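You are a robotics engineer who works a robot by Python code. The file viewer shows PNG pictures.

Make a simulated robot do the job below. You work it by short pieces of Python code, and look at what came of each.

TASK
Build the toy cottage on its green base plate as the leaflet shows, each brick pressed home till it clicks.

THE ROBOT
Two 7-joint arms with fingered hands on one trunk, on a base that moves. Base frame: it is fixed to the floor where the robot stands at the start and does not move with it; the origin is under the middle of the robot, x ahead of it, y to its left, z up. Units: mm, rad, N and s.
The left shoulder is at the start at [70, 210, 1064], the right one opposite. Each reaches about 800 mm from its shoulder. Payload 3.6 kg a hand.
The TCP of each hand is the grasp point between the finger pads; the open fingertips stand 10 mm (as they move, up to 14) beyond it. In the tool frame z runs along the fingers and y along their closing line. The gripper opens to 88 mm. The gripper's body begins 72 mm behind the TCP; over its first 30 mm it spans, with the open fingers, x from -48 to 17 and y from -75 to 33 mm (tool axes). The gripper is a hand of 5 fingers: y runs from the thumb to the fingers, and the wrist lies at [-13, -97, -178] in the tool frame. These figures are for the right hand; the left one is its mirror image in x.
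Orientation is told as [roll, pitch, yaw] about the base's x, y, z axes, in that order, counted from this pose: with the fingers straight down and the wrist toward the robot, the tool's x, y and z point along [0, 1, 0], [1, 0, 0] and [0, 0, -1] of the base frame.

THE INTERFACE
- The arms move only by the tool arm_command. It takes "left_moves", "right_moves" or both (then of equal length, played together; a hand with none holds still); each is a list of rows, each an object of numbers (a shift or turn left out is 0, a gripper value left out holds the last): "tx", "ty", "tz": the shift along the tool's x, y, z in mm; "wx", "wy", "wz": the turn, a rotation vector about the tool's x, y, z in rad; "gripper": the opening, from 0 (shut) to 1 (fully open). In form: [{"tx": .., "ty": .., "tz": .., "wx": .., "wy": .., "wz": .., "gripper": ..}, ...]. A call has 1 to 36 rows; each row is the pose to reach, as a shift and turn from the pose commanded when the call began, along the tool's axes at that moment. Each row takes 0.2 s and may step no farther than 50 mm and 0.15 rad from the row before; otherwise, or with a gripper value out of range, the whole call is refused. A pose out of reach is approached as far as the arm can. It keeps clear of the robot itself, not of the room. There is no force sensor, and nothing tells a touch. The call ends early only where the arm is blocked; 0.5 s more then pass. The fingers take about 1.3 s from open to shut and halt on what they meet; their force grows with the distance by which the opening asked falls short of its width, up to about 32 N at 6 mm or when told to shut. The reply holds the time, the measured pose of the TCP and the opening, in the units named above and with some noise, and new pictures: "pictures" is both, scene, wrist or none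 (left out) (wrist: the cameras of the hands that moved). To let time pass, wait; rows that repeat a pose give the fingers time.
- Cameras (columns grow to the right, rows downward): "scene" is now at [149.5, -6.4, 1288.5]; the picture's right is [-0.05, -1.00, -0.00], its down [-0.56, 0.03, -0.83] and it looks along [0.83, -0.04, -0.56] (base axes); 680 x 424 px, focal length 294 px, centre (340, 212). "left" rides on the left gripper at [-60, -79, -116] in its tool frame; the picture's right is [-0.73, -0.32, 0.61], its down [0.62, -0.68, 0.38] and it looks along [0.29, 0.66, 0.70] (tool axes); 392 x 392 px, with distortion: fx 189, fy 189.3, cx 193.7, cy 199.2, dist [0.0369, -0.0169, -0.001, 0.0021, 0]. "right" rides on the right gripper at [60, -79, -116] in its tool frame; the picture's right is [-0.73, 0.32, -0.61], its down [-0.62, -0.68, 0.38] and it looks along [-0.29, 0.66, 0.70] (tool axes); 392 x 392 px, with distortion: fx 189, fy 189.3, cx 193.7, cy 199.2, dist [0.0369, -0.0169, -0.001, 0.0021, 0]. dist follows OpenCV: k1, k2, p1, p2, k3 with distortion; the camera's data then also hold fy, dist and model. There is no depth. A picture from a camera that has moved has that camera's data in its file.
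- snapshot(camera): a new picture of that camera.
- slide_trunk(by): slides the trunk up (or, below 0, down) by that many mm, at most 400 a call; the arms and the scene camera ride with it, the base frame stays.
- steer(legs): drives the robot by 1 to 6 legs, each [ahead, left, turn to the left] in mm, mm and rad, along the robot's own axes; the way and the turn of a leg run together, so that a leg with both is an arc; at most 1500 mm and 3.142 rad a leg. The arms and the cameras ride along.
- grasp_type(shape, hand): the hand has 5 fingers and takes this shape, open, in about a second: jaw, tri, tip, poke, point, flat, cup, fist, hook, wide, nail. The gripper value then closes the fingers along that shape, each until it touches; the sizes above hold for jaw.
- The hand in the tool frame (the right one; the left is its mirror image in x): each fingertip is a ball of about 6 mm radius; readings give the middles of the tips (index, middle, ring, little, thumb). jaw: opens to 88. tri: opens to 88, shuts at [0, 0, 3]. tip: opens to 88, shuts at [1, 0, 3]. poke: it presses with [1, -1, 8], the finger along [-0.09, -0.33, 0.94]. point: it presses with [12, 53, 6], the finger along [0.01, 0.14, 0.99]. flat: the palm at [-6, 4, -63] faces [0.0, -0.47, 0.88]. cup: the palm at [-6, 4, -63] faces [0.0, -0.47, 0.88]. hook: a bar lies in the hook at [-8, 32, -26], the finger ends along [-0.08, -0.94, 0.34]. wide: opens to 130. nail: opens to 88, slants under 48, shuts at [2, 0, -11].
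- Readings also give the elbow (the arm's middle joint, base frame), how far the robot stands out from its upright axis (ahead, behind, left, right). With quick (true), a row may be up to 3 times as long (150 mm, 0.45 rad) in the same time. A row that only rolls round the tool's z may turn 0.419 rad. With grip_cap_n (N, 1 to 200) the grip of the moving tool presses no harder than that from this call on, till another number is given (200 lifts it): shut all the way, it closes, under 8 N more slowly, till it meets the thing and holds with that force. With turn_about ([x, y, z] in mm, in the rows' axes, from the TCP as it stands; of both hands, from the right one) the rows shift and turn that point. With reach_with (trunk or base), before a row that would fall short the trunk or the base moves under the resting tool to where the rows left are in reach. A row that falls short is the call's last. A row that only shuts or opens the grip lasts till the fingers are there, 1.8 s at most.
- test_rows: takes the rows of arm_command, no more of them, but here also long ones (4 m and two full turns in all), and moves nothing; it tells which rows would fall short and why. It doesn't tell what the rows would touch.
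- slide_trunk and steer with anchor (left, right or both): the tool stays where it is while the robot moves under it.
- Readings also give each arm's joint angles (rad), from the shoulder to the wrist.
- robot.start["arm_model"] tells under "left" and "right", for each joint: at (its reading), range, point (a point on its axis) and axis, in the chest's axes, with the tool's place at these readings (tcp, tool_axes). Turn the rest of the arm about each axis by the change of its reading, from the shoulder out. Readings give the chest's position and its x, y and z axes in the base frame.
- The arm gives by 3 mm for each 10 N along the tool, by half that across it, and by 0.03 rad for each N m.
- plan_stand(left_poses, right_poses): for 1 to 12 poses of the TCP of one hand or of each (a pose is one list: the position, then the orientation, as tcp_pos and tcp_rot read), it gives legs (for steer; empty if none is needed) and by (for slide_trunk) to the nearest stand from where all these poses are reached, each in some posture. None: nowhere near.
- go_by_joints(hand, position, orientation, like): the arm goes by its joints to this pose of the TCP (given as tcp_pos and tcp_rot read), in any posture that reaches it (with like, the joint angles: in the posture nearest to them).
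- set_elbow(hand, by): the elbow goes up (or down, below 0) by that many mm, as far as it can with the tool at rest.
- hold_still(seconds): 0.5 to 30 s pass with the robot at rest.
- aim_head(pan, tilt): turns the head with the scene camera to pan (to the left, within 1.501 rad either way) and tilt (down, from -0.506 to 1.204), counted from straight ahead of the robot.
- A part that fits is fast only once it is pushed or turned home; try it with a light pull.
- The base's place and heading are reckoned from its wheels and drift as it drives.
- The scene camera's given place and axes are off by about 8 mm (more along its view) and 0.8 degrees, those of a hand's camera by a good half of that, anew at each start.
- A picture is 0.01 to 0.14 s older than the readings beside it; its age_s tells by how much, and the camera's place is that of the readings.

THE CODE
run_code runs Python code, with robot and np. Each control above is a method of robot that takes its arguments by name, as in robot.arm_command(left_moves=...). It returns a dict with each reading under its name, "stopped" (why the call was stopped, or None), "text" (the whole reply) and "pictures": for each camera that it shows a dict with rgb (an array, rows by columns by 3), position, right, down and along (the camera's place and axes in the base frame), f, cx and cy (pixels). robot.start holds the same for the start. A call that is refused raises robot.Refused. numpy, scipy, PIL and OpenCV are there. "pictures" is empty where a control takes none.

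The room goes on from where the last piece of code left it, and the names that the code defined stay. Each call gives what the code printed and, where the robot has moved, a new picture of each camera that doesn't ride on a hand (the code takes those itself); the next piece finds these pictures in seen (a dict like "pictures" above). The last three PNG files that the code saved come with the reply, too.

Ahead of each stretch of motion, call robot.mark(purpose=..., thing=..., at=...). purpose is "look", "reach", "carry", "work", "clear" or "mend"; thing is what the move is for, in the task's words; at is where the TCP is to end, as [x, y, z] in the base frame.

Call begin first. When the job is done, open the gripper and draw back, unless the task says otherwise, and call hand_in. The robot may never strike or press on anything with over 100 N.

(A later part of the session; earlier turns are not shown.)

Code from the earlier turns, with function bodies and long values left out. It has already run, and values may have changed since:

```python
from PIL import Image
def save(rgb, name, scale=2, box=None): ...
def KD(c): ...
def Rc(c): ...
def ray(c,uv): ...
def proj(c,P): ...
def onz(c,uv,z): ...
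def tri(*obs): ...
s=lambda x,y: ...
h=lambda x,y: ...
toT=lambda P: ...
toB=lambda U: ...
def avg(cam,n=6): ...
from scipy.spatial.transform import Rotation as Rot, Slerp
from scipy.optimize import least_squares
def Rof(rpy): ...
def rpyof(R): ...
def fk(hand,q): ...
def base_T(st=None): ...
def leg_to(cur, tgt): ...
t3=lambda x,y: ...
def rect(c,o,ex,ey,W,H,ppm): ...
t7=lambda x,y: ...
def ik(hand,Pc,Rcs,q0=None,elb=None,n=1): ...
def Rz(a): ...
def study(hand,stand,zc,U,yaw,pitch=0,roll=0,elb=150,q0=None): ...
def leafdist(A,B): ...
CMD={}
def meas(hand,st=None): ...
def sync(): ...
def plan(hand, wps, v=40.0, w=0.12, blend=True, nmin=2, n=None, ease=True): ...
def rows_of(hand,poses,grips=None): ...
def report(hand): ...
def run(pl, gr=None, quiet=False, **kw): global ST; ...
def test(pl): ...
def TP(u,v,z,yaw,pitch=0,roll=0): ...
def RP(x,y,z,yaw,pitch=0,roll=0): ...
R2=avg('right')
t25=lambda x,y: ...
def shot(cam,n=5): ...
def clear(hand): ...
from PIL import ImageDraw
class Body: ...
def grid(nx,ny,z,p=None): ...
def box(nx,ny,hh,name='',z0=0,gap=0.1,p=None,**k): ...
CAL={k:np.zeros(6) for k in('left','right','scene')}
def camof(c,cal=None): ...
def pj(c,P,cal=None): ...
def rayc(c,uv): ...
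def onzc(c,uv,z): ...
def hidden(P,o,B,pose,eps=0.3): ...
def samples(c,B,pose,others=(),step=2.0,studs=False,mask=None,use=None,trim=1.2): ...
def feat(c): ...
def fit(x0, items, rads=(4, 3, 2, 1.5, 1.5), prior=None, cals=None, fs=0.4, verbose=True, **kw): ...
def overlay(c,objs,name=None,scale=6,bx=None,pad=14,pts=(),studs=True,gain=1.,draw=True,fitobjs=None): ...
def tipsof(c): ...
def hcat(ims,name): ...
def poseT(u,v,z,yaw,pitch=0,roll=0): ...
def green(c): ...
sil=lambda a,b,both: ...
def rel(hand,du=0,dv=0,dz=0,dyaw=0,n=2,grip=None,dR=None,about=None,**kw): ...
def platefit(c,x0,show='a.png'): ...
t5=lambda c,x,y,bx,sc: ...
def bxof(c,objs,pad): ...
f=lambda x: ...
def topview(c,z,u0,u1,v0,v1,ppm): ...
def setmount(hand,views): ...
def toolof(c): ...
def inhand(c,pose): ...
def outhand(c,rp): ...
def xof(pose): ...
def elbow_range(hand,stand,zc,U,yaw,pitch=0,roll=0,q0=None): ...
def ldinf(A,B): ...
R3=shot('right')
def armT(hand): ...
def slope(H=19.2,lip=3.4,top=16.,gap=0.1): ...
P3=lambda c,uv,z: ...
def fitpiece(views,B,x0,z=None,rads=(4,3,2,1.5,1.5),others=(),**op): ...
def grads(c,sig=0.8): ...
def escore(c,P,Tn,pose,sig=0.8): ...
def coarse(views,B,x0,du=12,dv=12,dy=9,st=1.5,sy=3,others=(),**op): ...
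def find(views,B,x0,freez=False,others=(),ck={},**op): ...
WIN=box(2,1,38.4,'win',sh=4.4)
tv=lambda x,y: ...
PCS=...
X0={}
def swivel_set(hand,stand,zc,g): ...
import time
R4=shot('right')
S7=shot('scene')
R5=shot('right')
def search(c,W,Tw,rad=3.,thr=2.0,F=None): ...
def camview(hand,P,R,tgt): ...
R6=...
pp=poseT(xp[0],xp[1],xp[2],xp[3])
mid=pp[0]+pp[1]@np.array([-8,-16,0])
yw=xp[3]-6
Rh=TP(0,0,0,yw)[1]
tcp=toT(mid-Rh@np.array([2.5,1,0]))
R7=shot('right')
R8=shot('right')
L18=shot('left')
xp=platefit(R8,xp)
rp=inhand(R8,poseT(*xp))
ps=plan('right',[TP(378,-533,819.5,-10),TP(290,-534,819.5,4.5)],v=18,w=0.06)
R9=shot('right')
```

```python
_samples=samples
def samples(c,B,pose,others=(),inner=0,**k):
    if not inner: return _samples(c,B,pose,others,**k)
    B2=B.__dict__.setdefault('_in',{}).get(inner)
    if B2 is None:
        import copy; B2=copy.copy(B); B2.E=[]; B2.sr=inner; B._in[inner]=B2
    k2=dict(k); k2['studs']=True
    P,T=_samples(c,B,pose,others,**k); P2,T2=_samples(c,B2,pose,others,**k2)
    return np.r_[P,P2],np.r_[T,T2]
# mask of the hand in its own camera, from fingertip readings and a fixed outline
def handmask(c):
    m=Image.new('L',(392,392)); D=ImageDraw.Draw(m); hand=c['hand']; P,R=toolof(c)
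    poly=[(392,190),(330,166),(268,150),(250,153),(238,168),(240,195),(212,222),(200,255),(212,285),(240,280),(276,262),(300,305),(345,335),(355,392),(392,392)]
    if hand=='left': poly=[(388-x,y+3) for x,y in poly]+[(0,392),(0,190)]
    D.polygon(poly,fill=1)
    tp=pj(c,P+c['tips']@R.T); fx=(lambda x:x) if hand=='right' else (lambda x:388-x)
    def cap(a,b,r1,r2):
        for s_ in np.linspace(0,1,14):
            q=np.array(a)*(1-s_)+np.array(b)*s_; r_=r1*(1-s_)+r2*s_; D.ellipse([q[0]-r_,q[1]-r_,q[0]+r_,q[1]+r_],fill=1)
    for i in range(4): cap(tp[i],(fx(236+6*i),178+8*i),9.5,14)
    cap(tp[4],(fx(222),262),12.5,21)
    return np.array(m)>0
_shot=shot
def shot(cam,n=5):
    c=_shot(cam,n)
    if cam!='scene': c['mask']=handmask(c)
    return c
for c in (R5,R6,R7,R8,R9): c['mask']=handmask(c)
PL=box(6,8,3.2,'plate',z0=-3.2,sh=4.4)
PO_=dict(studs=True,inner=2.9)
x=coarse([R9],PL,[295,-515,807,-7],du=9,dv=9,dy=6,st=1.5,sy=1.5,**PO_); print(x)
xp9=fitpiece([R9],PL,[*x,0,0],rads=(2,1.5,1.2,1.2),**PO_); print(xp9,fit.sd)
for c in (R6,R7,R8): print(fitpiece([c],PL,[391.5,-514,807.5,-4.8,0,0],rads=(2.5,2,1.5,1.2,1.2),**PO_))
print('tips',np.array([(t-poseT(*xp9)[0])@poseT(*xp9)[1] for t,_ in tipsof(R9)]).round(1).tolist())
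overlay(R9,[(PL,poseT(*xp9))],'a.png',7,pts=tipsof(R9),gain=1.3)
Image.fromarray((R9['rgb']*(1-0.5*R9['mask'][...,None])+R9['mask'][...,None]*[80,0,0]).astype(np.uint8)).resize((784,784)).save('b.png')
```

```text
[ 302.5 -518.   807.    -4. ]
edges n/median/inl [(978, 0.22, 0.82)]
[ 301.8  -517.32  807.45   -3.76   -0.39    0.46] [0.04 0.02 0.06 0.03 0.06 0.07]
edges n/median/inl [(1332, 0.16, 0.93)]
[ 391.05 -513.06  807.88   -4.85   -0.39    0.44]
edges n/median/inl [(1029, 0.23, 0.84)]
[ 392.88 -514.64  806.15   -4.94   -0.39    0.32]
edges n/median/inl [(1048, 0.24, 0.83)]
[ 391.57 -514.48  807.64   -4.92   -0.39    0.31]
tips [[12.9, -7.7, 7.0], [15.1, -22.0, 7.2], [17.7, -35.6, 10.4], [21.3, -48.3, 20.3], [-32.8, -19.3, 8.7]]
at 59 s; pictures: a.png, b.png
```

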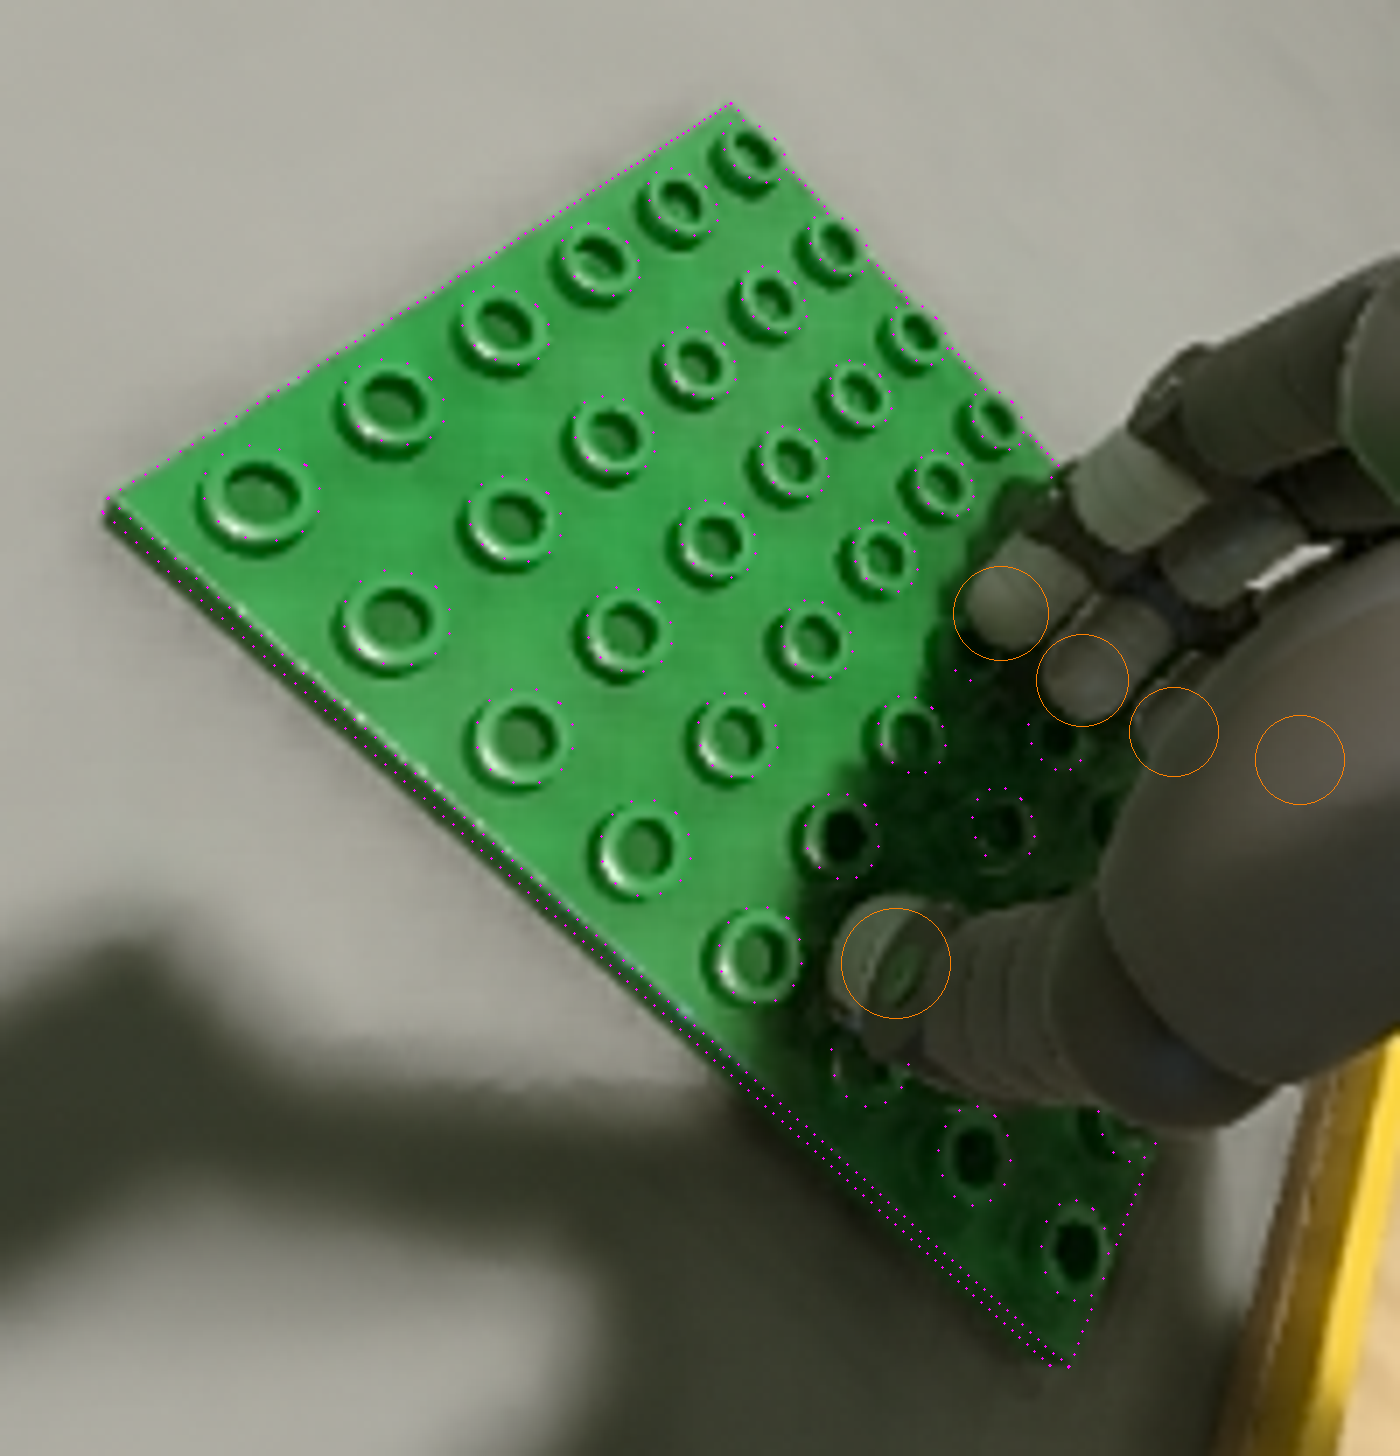

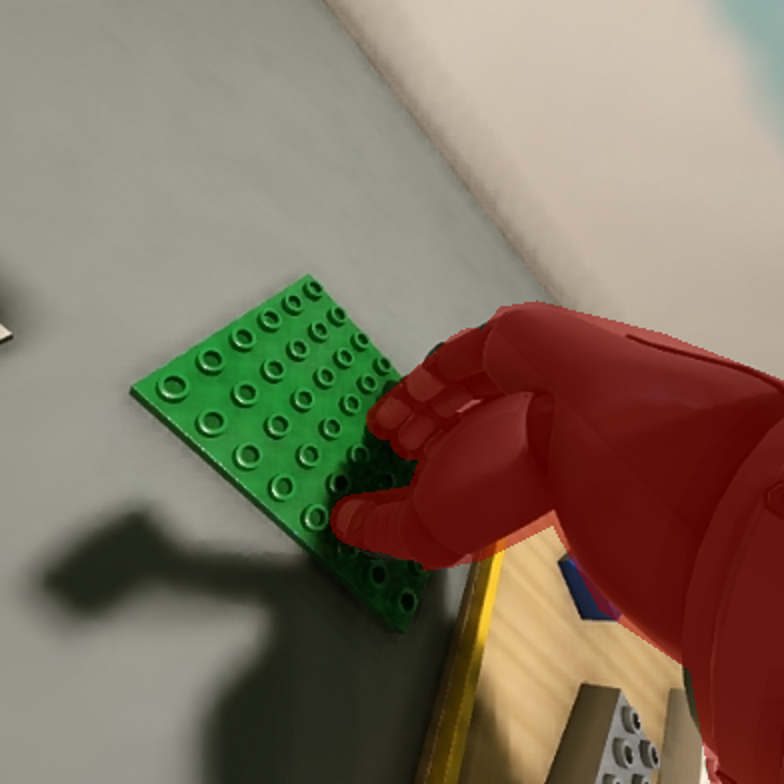

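```python
ps=[TP(290,-534,817.3,4.5)]+plan('right',[TP(285,-534,817.3,5),TP(200,-533,817.3,16),TP(122,-532,817.3,18)],v=20,w=0.06)[0:]
test({'right':ps})
rp=inhand(R9,poseT(*xp9))
run({'right':ps[1:]}); R10=shot('right'); print(toT(toolof(R10)[0])); clear('right')
x=xof(outhand(R10,rp)); x=coarse([R10],PL,[x[0],x[1],807.3,x[3]-3],du=9,dv=9,dy=12,st=1.5,sy=1.5,**PO_)
xp10=fitpiece([R10],PL,[*x,0,0],rads=(2,1.5,1.2,1.2),**PO_); print(xp10)
overlay(R10,[(PL,poseT(*xp10))],'a.png',4,pts=tipsof(R10),gain=1.3,pad=70)
```

```text
every row is in reach
right fingertips at the last pose, as now bent (base frame): [[824.0, -423.0, 813.0], [836.0, -430.0, 813.0], [849.0, -437.0, 816.0], [861.0, -441.0, 826.0], [806.0, -468.0, 814.0]]
right T [ 123.03 -532.52  817.9 ] rpy [ 0.23 -0.4  17.92] meas-cmd [ 1.03 -0.52  0.6 ] [ 0.34 -0.31 -0.08] open 36.9 elbowT [   6. -869. 1014.] q [ 0.7   0.73 -1.44  2.2   0.15 -1.37  1.32] stopped None
[ 121.7  -532.69  818.23]
fk err [-1.24 -1.4   1.19] elbow [   9. -866. 1018.] wrist [  31. -575.  996.] forearm-leaflet 193 upper 454
edges n/median/inl [(965, 0.24, 0.82)]
[ 128.53 -515.34  807.39   13.51   -0.31    0.24]
at 62 s; pictures: scene, a.png
```

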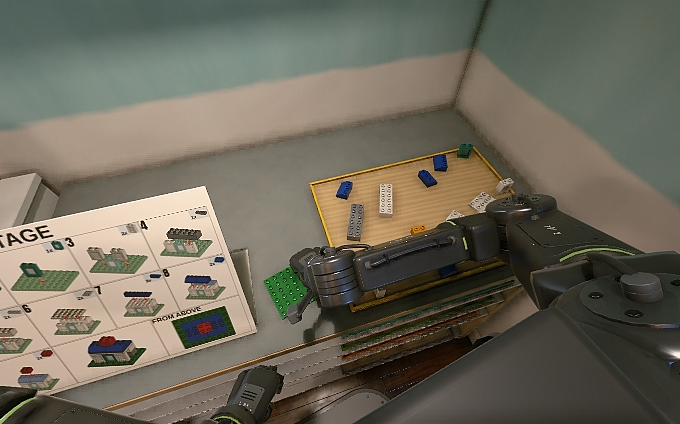

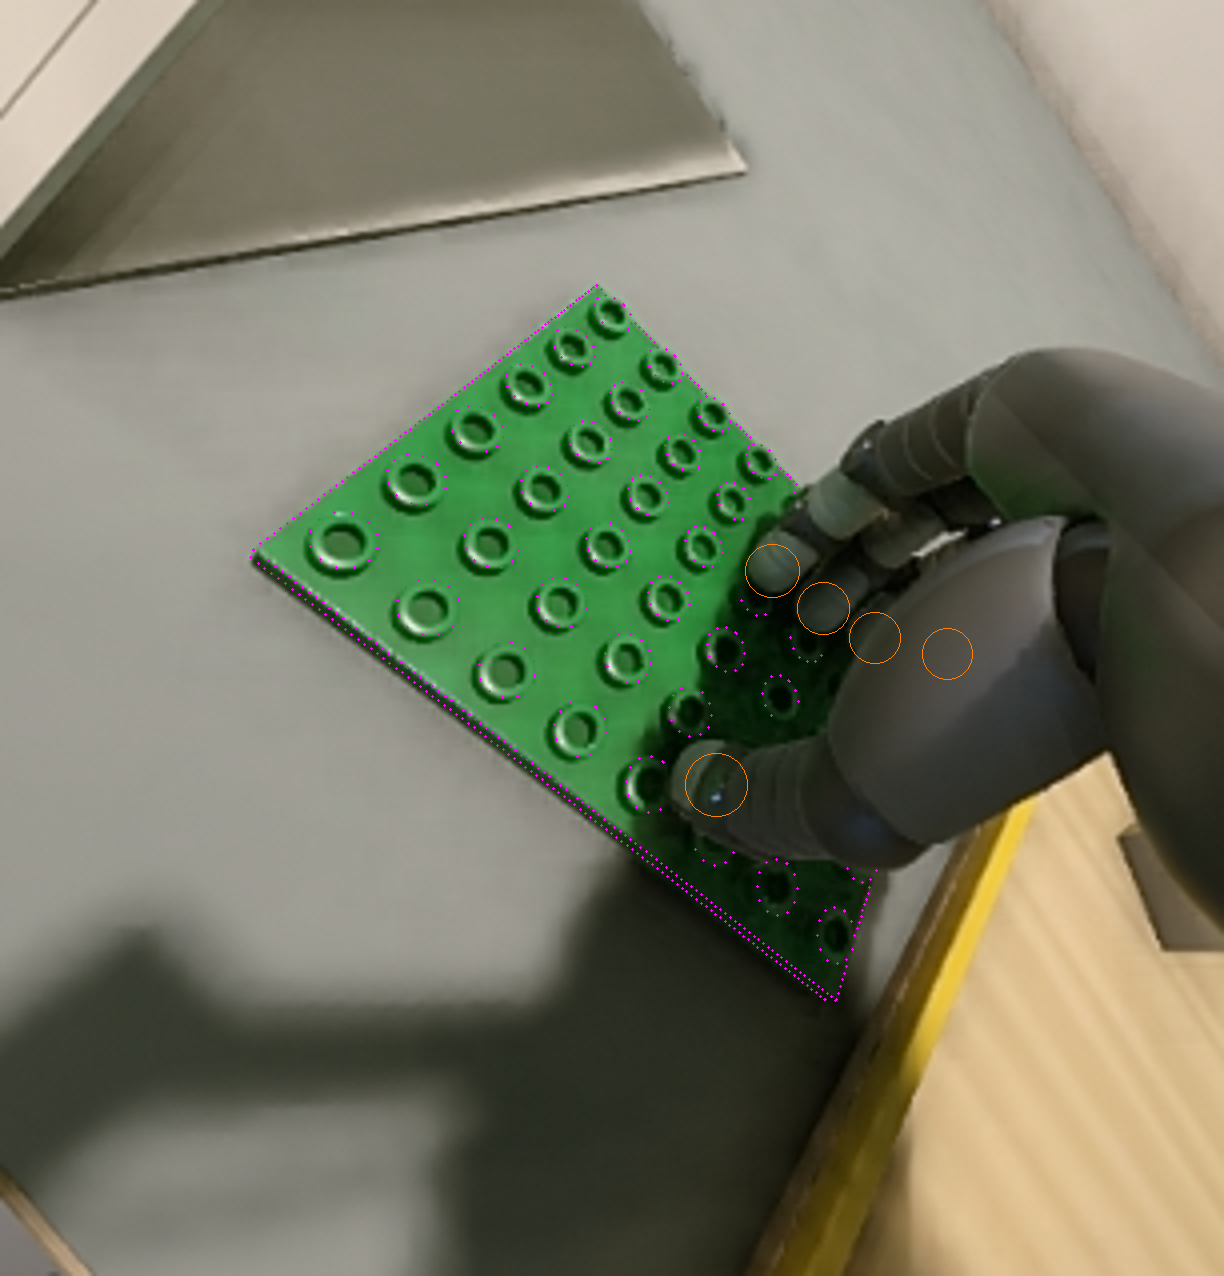

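```python
def keyof(c):
    k=c.get('key'); return k if k in CAL else c.get('hand','scene')
def camof(c,cal=None):
    cal=CAL[keyof(c)] if cal is None else cal
    if '_R' not in c: c['_R']=Rc(c)
    R=c['_R']; return np.array(c['position'])+R@cal[:3],R@Rot.from_rotvec(cal[3:]/1000).as_matrix()
def bundle(obs,objs,views,zs,rads=(2.5,1.5,1.2),fs=0.35,sp=0.6,sr=1.2,zprior=None,free=('left','right','scene')):
    # objs: name->[Body,(u,v,yaw),zname,dz]; obs: (viewname,objname,opts); views: name->view
    cams=sorted({c.get('hand','scene') for c in views.values()}); on=list(objs); vn=list(views); zn=list(zs)
    for k,c in views.items(): c['key']=k; CAL.pop(k,None)
    x=np.r_[np.concatenate([CAL[k] for k in cams]),np.zeros(6*len(vn)),np.concatenate([objs[k][1] for k in on]),[zs[k] for k in zn]]
    c0=x[:6*len(cams)].copy()
    def un(x):
        i=6*len(cams); C={k:x[6*j:6*j+6] for j,k in enumerate(cams)}; V={k:x[i+6*j:i+6*j+6] for j,k in enumerate(vn)}; i+=6*len(vn)
        O_={k:x[i+3*j:i+3*j+3] for j,k in enumerate(on)}; Z=dict(zip(zn,x[i+3*len(on):]))
        return C,V,O_,Z,{k:poseT(O_[k][0],O_[k][1],Z[objs[k][2]]+objs[k][3],O_[k][2]) for k in on}
    for rad in rads:
        C,V,O_,Z,Ps=un(x)
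        for k,c in views.items(): CAL[k]=C[c.get('hand','scene')]+V[k]
        ms=[]
        for v,o,op in obs:
            op=dict(op); oth=[(objs[k][0],Ps[k]) for k in op.pop('hide',())]
            c=views[v]; P,Tn=samples(c,objs[o][0],Ps[o],oth,**op)
            if len(P)<3: continue
            q,nm,w=search(c,P@Ps[o][1].T+Ps[o][0],Tn@Ps[o][1].T,rad); ms.append((v,o,P,q,nm,w*min(1,120/len(P))*0.15/0.04))
        def res(x,split=False):
            C,V,O_,Z,Ps=un(x); out=[]
            for v,o,P,q,nm,w in ms:
                c=views[v]; e=((pj(c,P@Ps[o][1].T+Ps[o][0],C[c.get('hand','scene')]+V[v])-q)*nm).sum(1)
                out.append((v,o,round(float(np.median(np.abs(e[w>0]))),2)) if split else np.sqrt(w)*fs*np.sign(e)*np.sqrt(np.log1p((e/fs)**2)))
            if split: return out
            pr=[V[k]/np.r_[[sp]*3,[sr]*3] for k in vn]
            for j,k in enumerate(cams): pr.append(C[k]/(np.r_[[6.]*3,[12.]*3] if k=='scene' else np.r_[[3.]*3,[7.]*3]) if k in free else (C[k]-c0[6*j:6*j+6])*100)
            if zprior: pr.append(np.array(zprior(Z)))
            return np.concatenate(out+pr)
        r_=least_squares(res,x,max_nfev=8); x=r_.x
    C,V,O_,Z,Ps=un(x); CAL.update({k:v.copy() for k,v in C.items()})
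    for k,c in views.items(): CAL[k]=C[c.get('hand','scene')]+V[k]
    sd=np.sqrt(np.diag(np.linalg.pinv(r_.jac.T@r_.jac)))
    for j,k in enumerate(cams): print(k,C[k],'sd',sd[6*j:6*j+6])
    print({k:V[k].round(1).tolist() for k in vn}); print(Z); print(res(x,True))
    for k in on: objs[k][1]=O_[k].copy()
    zs.update(Z)
SLP=slope(lip=6.0)
for k in ('s1','s2','s3','s4'): PCS[k]=(SLP,PCS[k][1])
X7={}
for k,(B,_) in PCS.items():
    X7[k]=find([S7],B,X0[k]+[3,-8,1,0],ck=dict(du=10,dv=12,dy=4,st=2,sy=4)); 
print({k:v.round(1).tolist() for k,v in X7.items()})
XR={}
for k in ('win1','grey','white','orange','s4'):
    XR[k]=find([R5],PCS[k][0],X7[k]+[5,12,1,0],ck=dict(du=10,dv=12,dy=3,st=1.5,sy=3)); print(k,XR[k],XR[k]-X7[k])
overlay(S7,[(PCS[k][0],poseT(*X7[k])) for k in X7],'a.png',6,pad=6,studs=False)
overlay(R5,[(PCS[k][0],poseT(*XR[k])) for k in XR],'b.png',6,pad=6,studs=False)
```

```text
edges n/median/inl [(114, 0.25, 0.79)]
edges n/median/inl [(150, 0.25, 0.74)]
edges n/median/inl [(150, 0.17, 0.91)]
edges n/median/inl [(158, 0.27, 0.71)]
edges n/median/inl [(205, 0.26, 0.81)]
edges n/median/inl [(151, 0.23, 0.85)]
edges n/median/inl [(115, 0.08, 0.92)]
edges n/median/inl [(153, 0.13, 0.78)]
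edges n/median/inl [(123, 0.2, 0.76)]
edges n/median/inl [(116, 0.11, 0.84)]
edges n/median/inl [(159, 0.3, 0.82)]
edges n/median/inl [(160, 0.15, 0.93)]
edges n/median/inl [(108, 0.16, 0.83)]
{'door': [363.8, -1074.6, 806.0, -122.7], 's1': [349.6, -988.8, 806.0, -23.9], 's2': [309.4, -929.1, 806.0, 186.6], 's3': [339.3, -698.2, 806.0, -35.4], 'white': [270.8, -786.7, 806.0, -23.9], 'grey': [231.0, -690.9, 806.0, -25.5], 'orange': [152.3, -822.7, 806.0, -1.9], 's4': [64.7, -836.7, 806.0, -0.2], 'win1': [57.1, -676.8, 806.0, -2.9], 'win2': [211.9, -1095.2, 806.0, -86.2], 'pl1': [187.8, -1026.2, 806.0, -68.1], 'pl2': [155.5, -923.3, 806.0, -59.1], 'red': [102.8, -1068.3, 806.0, -38.9]}
edges n/median/inl [(97, 0.11, 0.81)]
win1 [  57.37 -664.87  807.     -1.57] [ 0.24 11.97  1.    1.31]
edges n/median/inl [(181, 0.14, 0.88)]
grey [ 230.29 -679.39  807.    -26.6 ] [-0.68 11.53  1.   -1.06]
edges n/median/inl [(202, 0.21, 0.91)]
white [ 268.56 -774.25  807.    -24.05] [-2.24 12.41  1.   -0.16]
edges n/median/inl [(116, 0.15, 0.94)]
orange [ 150.33 -809.02  807.     -2.63] [-1.99 13.67  1.   -0.78]
edges n/median/inl [(93, 0.18, 0.96)]
s4 [  63.05 -822.23  807.      0.27] [-1.61 14.45  1.    0.42]
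at 62 s; pictures: a.png, b.png
```

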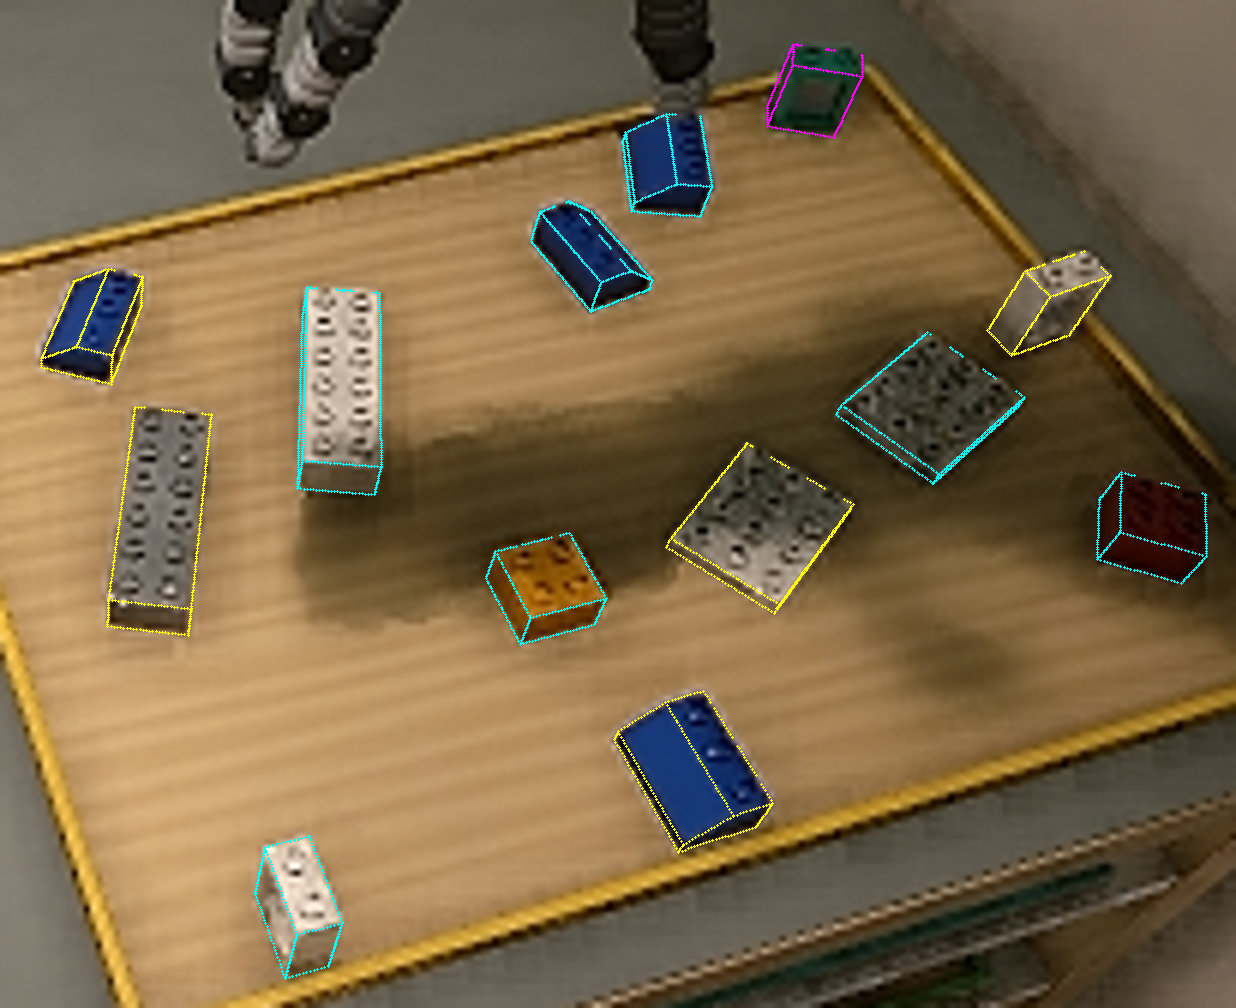

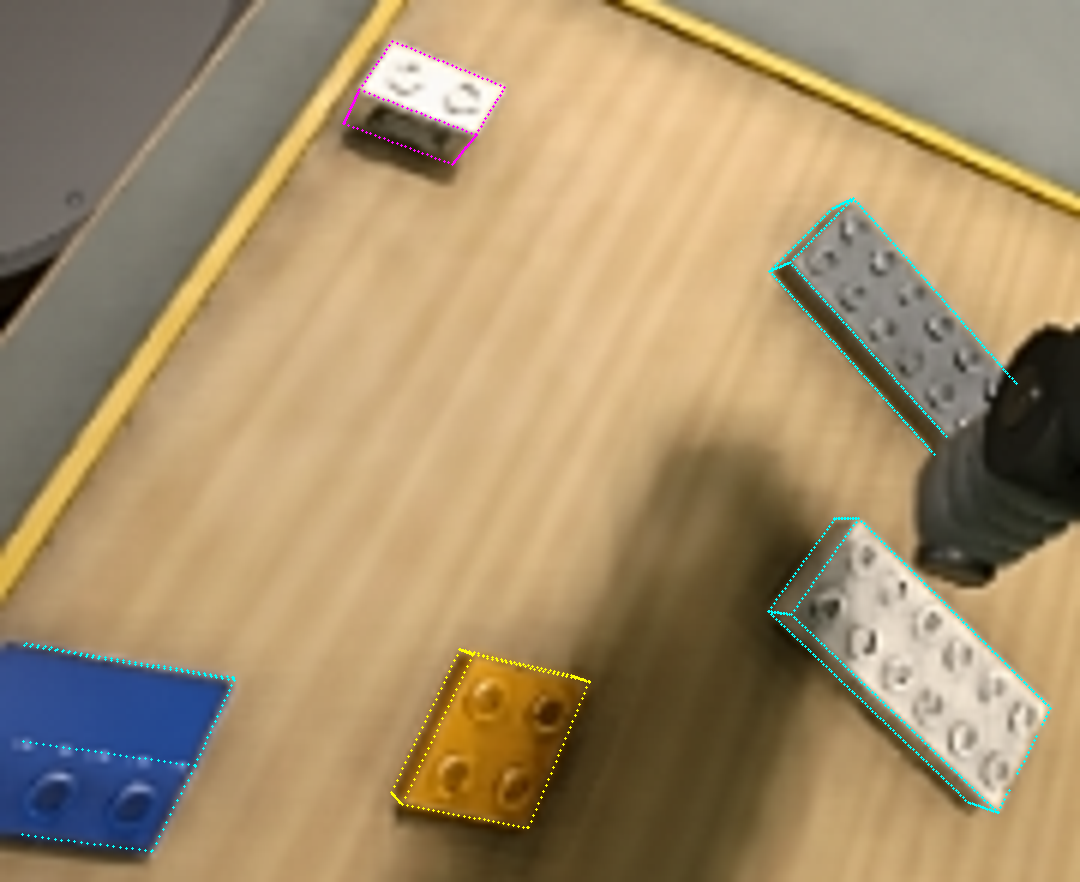

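```python
ps=plan('right',[TP(128,-540,880,18),TP(250,-800,925,0),TP(358,-1055,890,-33)],v=46)
t_=test({'right':ps+[TP(360,-1057,840,-33)]})
if 'every row is in reach' in t_['text']:
    robot.mark(purpose='reach',thing='door',at=toB([360,-1057,845]).tolist())
    run({'right':ps}); clear('right')
    ST=robot.grasp_type(shape='tri',hand='right'); print(ST['right_fingertips'],ST['right_opening'])
    R11=shot('right'); S10=shot('scene'); L19=shot('left')
    save(R11['rgb'],'a.png',2.5); save(L19['rgb'],'b.png',2.5)
```

```text
every row is in reach
right fingertips at the last pose, as now bent (base frame): [[1376.0, -651.0, 835.0], [1379.0, -664.0, 836.0], [1381.0, -678.0, 839.0], [1386.0, -691.0, 849.0], [1328.0, -665.0, 837.0]]
right T [  357.09 -1057.39   890.8 ] rpy [  0.06   0.   -32.78] meas-cmd [-0.91 -2.39  0.8 ] [ 0.05 -0.03  0.22] open 37.2 elbowT [ -12. -957. 1145.] q [ 1.08  1.17 -1.29  0.96  1.11 -0.77  0.69] stopped None
fk err [-0.77 -2.37  2.94] elbow [ -11. -960. 1145.] wrist [  266. -1016.  1071.] forearm-leaflet 571 upper 497
[[7.5, 48.9, 2.9], [-7.4, 48.8, 2.9], [-21.5, -6.6, -42.7], [-30.1, -6.4, -47.5], [-0.2, -50.3, 0.5]] 81.5
at 66 s; pictures: scene, a.png, b.png
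```

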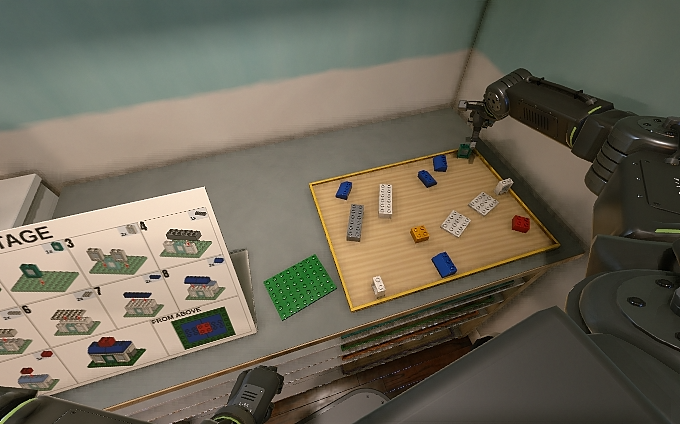

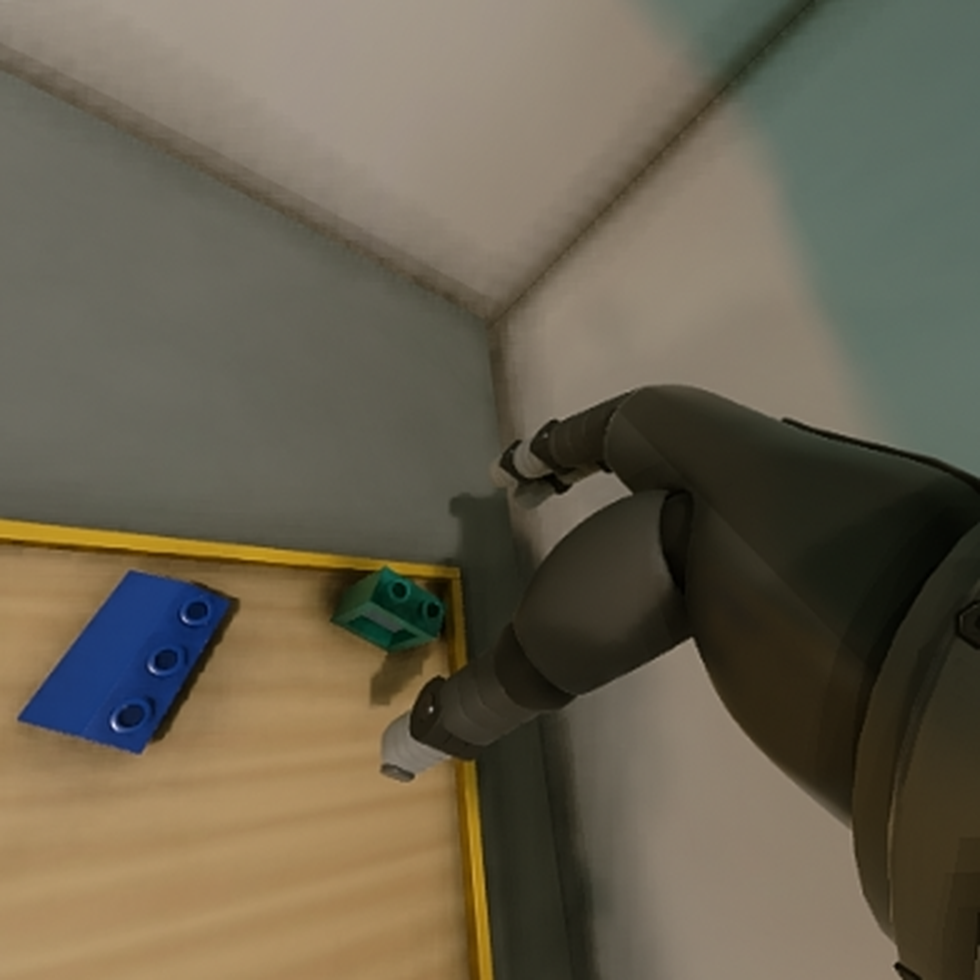

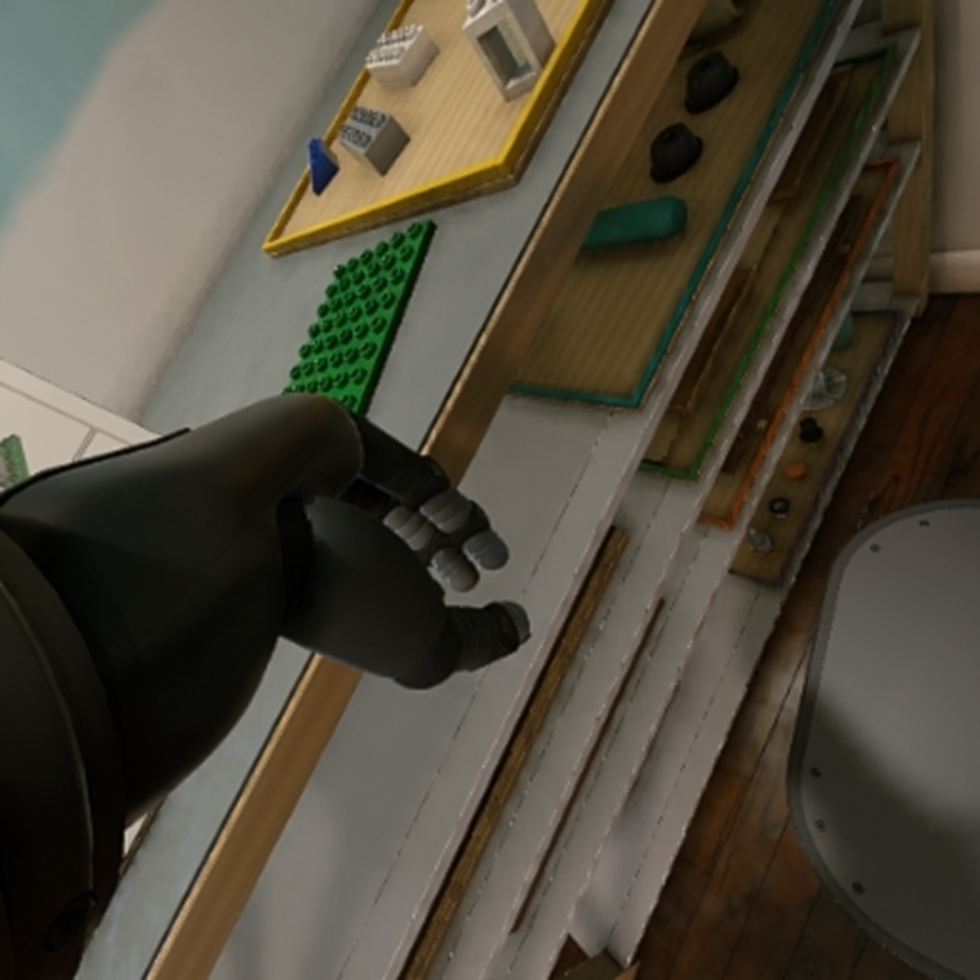

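```python
XR['door']=find([R11],WIN,[360,-1057,807,-123],ck=dict(du=10,dv=10,dy=8,st=1,sy=2),studs=True); XR['s1']=find([R11],SLP,[346,-973,807,-24],ck=dict(du=10,dv=10,dy=4,st=1,sy=2),studs=True); print(XR['door'],XR['s1'])
CAL['scene']=np.zeros(6)
# first guess of the head camera from the pieces seen by both
def f(c6):
    return np.r_[np.concatenate([pj(S7,toB(XR[k][:3]),c6)-pj(S7,toB([*X7[k][:2],806]),np.zeros(6)) for k in XR]),c6/np.r_[[6]*3,[12]*3]*0.5]
c6=least_squares(f,np.zeros(6)).x; print(c6)
for k in X7:
    if k not in XR:
        uv=pj(S7,toB(X7[k][:3]),np.zeros(6)); CAL['scene']=c6; XR[k]=np.r_[toT(onzc(S7,uv,807)),X7[k][3]]; CAL['scene']=np.zeros(6)
CAL['scene']=c6
xl=coarse([L19],PL,[128.5,-515.3,805,13.5],du=12,dv=9,dy=0,st=1.5,**PO_); print('left sees plate',xl)
for k in ('win1','grey','white','s3'): print(k,coarse([L19],PCS[k][0],[*XR[k][:2],805,XR[k][3]],du=14,dv=9,dy=0,st=1.5)-XR[k])
hcat([overlay(R11,[(WIN,poseT(*XR['door']))],None,12,gain=1.8,pad=6),overlay(R11,[(SLP,poseT(*XR['s1']))],None,8,gain=1.8,pad=6)],'a.png')
overlay(L19,[(PL,poseT(*xl))]+[(PCS[k][0],poseT(XR[k][0],XR[k][1],805,XR[k][3])) for k in ('win1','grey','white','s3')],'b.png',7,gain=1.4,pad=6)
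```

```text
edges n/median/inl [(147, 0.19, 0.86)]
edges n/median/inl [(168, 0.26, 0.77)]
[  364.33 -1060.15   807.    -116.35] [ 352.22 -976.22  807.    -23.83]
[-5.6   8.08 -1.59  7.08 -7.81  1.84]
left sees plate [ 121.  -512.3  805.    13.5]
win1 [13.  -7.5 -2.   0. ]
grey [ 8.5  0.  -2.   0. ]
white [ 8.5  1.5 -2.   0. ]
s3 [ 7.  0. -2.  0.]
at 66 s; pictures: a.png, b.png
```

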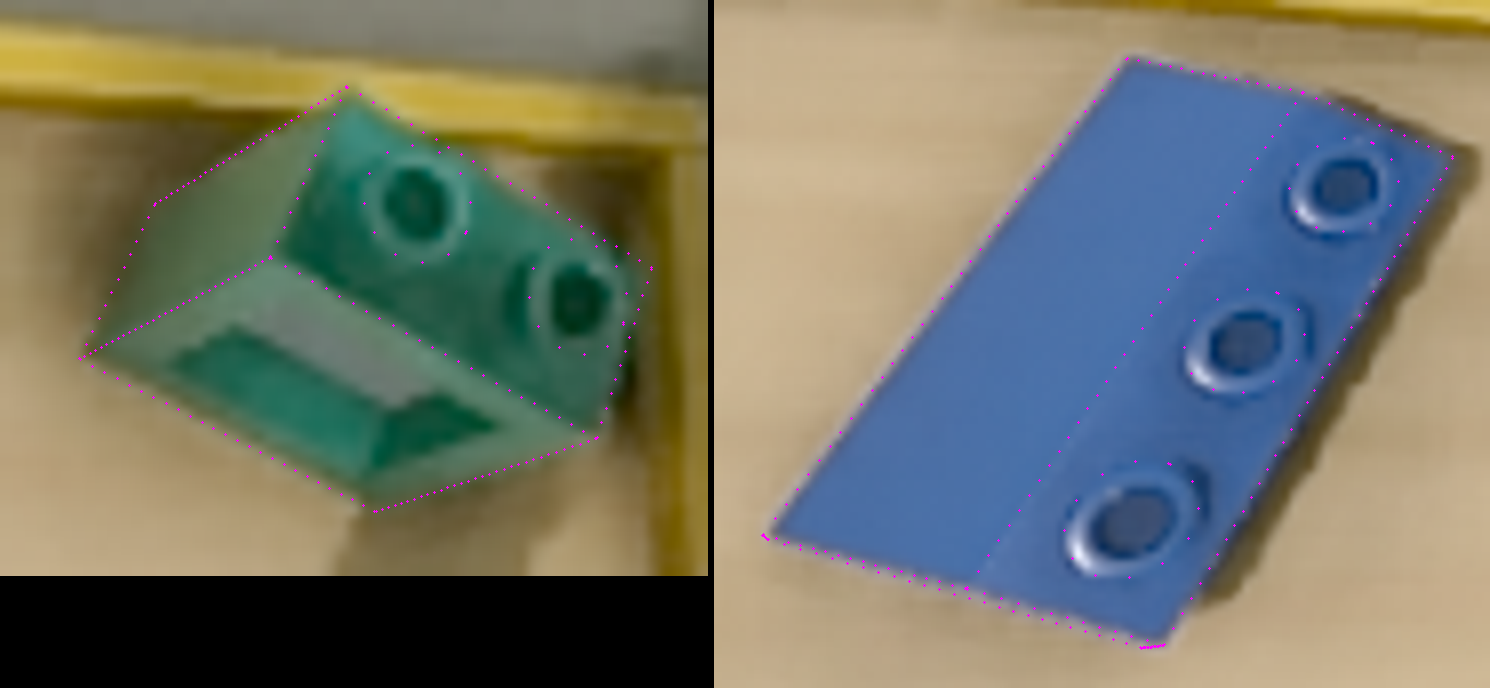

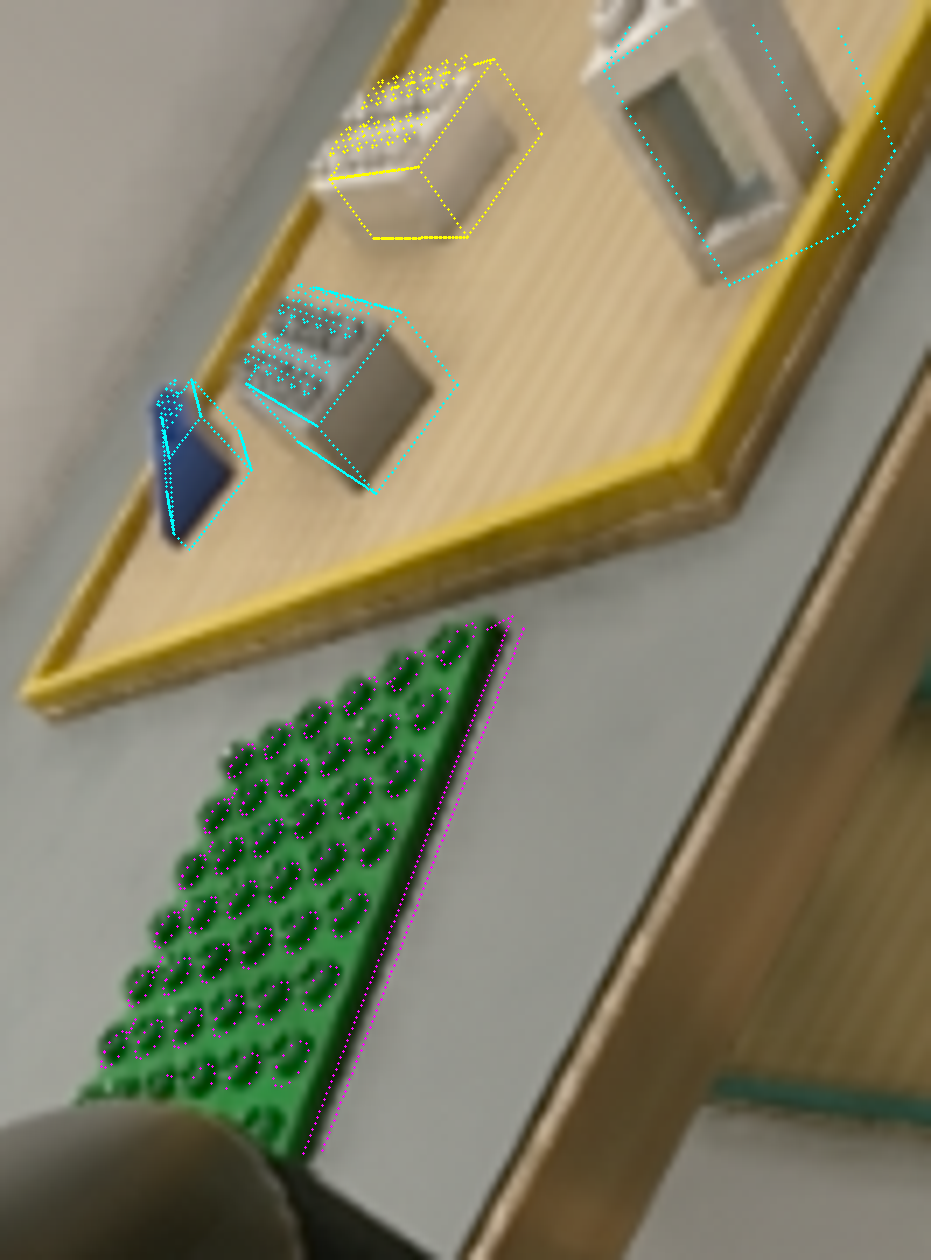

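```python
OBJ={k:[PCS[k][0],np.array(XR[k])[[0,1,3]],'tray',0.] for k in PCS}
OBJ['plA']=[PL,np.array([391.5,-514,-4.9]),'plate',0.]; OBJ['plB']=[PL,xp9[[0,1,3]],'plate',0.]; OBJ['plC']=[PL,xp10[[0,1,3]],'plate',0.]
ZS=dict(tray=807.3,plate=807.3)
VW=dict(R5=R5,R6=R6,R7=R7,R9=R9,R10=R10,R11=R11,S7=S7,L19=L19)
st_=dict(studs=True,inner=2.9)
OBS=[('R6','plA',st_),('R7','plA',st_),('R9','plB',st_),('R10','plC',st_),('R5','plA',st_),('S7','plA',{}),('L19','plC',{}),('R11','door',st_),('R11','s1',st_),('R6','s3',st_)]
OBS+=[('R5',k,st_) for k in ('win1','grey','white','orange','s4')]+[('S7',k,{}) for k in PCS]+[('L19',k,{}) for k in ('grey','white','s3','win1')]
t0=time.time(); bundle(OBS,OBJ,VW,ZS,rads=(3.5,2.5,1.5,1.2)); print(time.time()-t0)
print({k:v[1].round(1).tolist() for k,v in OBJ.items()})
PZ=lambda k:(OBJ[k][0],poseT(OBJ[k][1][0],OBJ[k][1][1],ZS[OBJ[k][2]]+OBJ[k][3],OBJ[k][1][2]))
hcat([overlay(R11,[PZ('door')],None,12,gain=1.8,pad=6),overlay(R11,[PZ('s1')],None,8,gain=1.8,pad=6)],'a.png')
overlay(L19,[PZ(k) for k in ('plC','win1','grey','white','s3')],'b.png',7,gain=1.4,pad=6)
```

```text
left [ 0.95 -2.77  0.69  1.23  3.32  2.33] sd [1.59 1.38 1.74 1.9  1.93 2.12]
right [ -0.57   2.73  -0.81  -2.4   -1.08 -10.91] sd [1.42 1.1  1.54 1.87 1.69 1.7 ]
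scene [  1.5   -5.54   0.57  -8.01 -12.37   7.07] sd [1.67 2.09 1.87 2.56 2.37 1.79]
{'R5': [0.4, -0.1, -0.7, -0.5, 0.9, 0.8], 'R6': [-0.5, -0.2, 1.1, 0.9, -0.6, -0.5], 'R7': [-0.1, 0.1, -0.9, 0.1, -0.2, -0.2], 'R9': [-0.3, 0.2, 0.3, -0.2, -0.2, -0.1], 'R10': [-0.1, -0.0, 0.4, 0.2, -0.1, -0.2], 'R11': [0.5, 0.2, -0.2, -0.5, 0.2, -0.1], 'S7': [0.0, -0.1, 0.0, -0.1, -0.1, 0.1], 'L19': [0.0, -0.1, 0.0, 0.0, 0.1, 0.1]}
{'tray': np.float64(806.1389250358776), 'plate': np.float64(805.8898562219327)}
[('R6', 'plA', 0.17), ('R7', 'plA', 0.25), ('R9', 'plB', 0.21), ('R10', 'plC', 0.23), ('R5', 'plA', 0.35), ('S7', 'plA', 0.24), ('L19', 'plC', 0.12), ('R11', 'door', 0.13), ('R11', 's1', 0.25), ('R6', 's3', 0.36), ('R5', 'win1', 0.21), ('R5', 'grey', 0.31), ('R5', 'white', 0.24), ('R5', 'orange', 0.16), ('R5', 's4', 0.18), ('S7', 'door', 0.2), ('S7', 's1', 0.25), ('S7', 's2', 0.11), ('S7', 's3', 0.19), ('S7', 'white', 0.28), ('S7', 'grey', 0.27), ('S7', 'orange', 0.07), ('S7', 's4', 0.18), ('S7', 'win1', 0.22), ('S7', 'win2', 0.13), ('S7', 'pl1', 0.24), ('S7', 'pl2', 0.13), ('S7', 'red', 0.15), ('L19', 'grey', 0.26), ('L19', 'white', 0.17), ('L19', 's3', 0.31), ('L19', 'win1', 0.46)]
26.451202630996704
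{'door': [360.3, -1060.5, -116.3], 's1': [347.5, -976.5, -23.5], 's2': [308.5, -918.3, 186.7], 's3': [340.2, -689.4, -37.3], 'white': [272.0, -778.6, -23.7], 'grey': [233.0, -684.1, -26.0], 'orange': [153.8, -814.4, -2.0], 's4': [66.4, -828.1, 0.3], 'win1': [59.7, -670.3, -1.5], 'win2': [210.5, -1080.9, -85.8], 'pl1': [187.1, -1012.8, -67.9], 'pl2': [156.4, -913.5, -58.9], 'red': [103.2, -1055.5, -39.4], 'plA': [388.8, -515.0, -4.5], 'plB': [298.9, -518.9, -3.4], 'plC': [126.5, -517.5, 14.1]}
at 66 s; pictures: a.png, b.png
```

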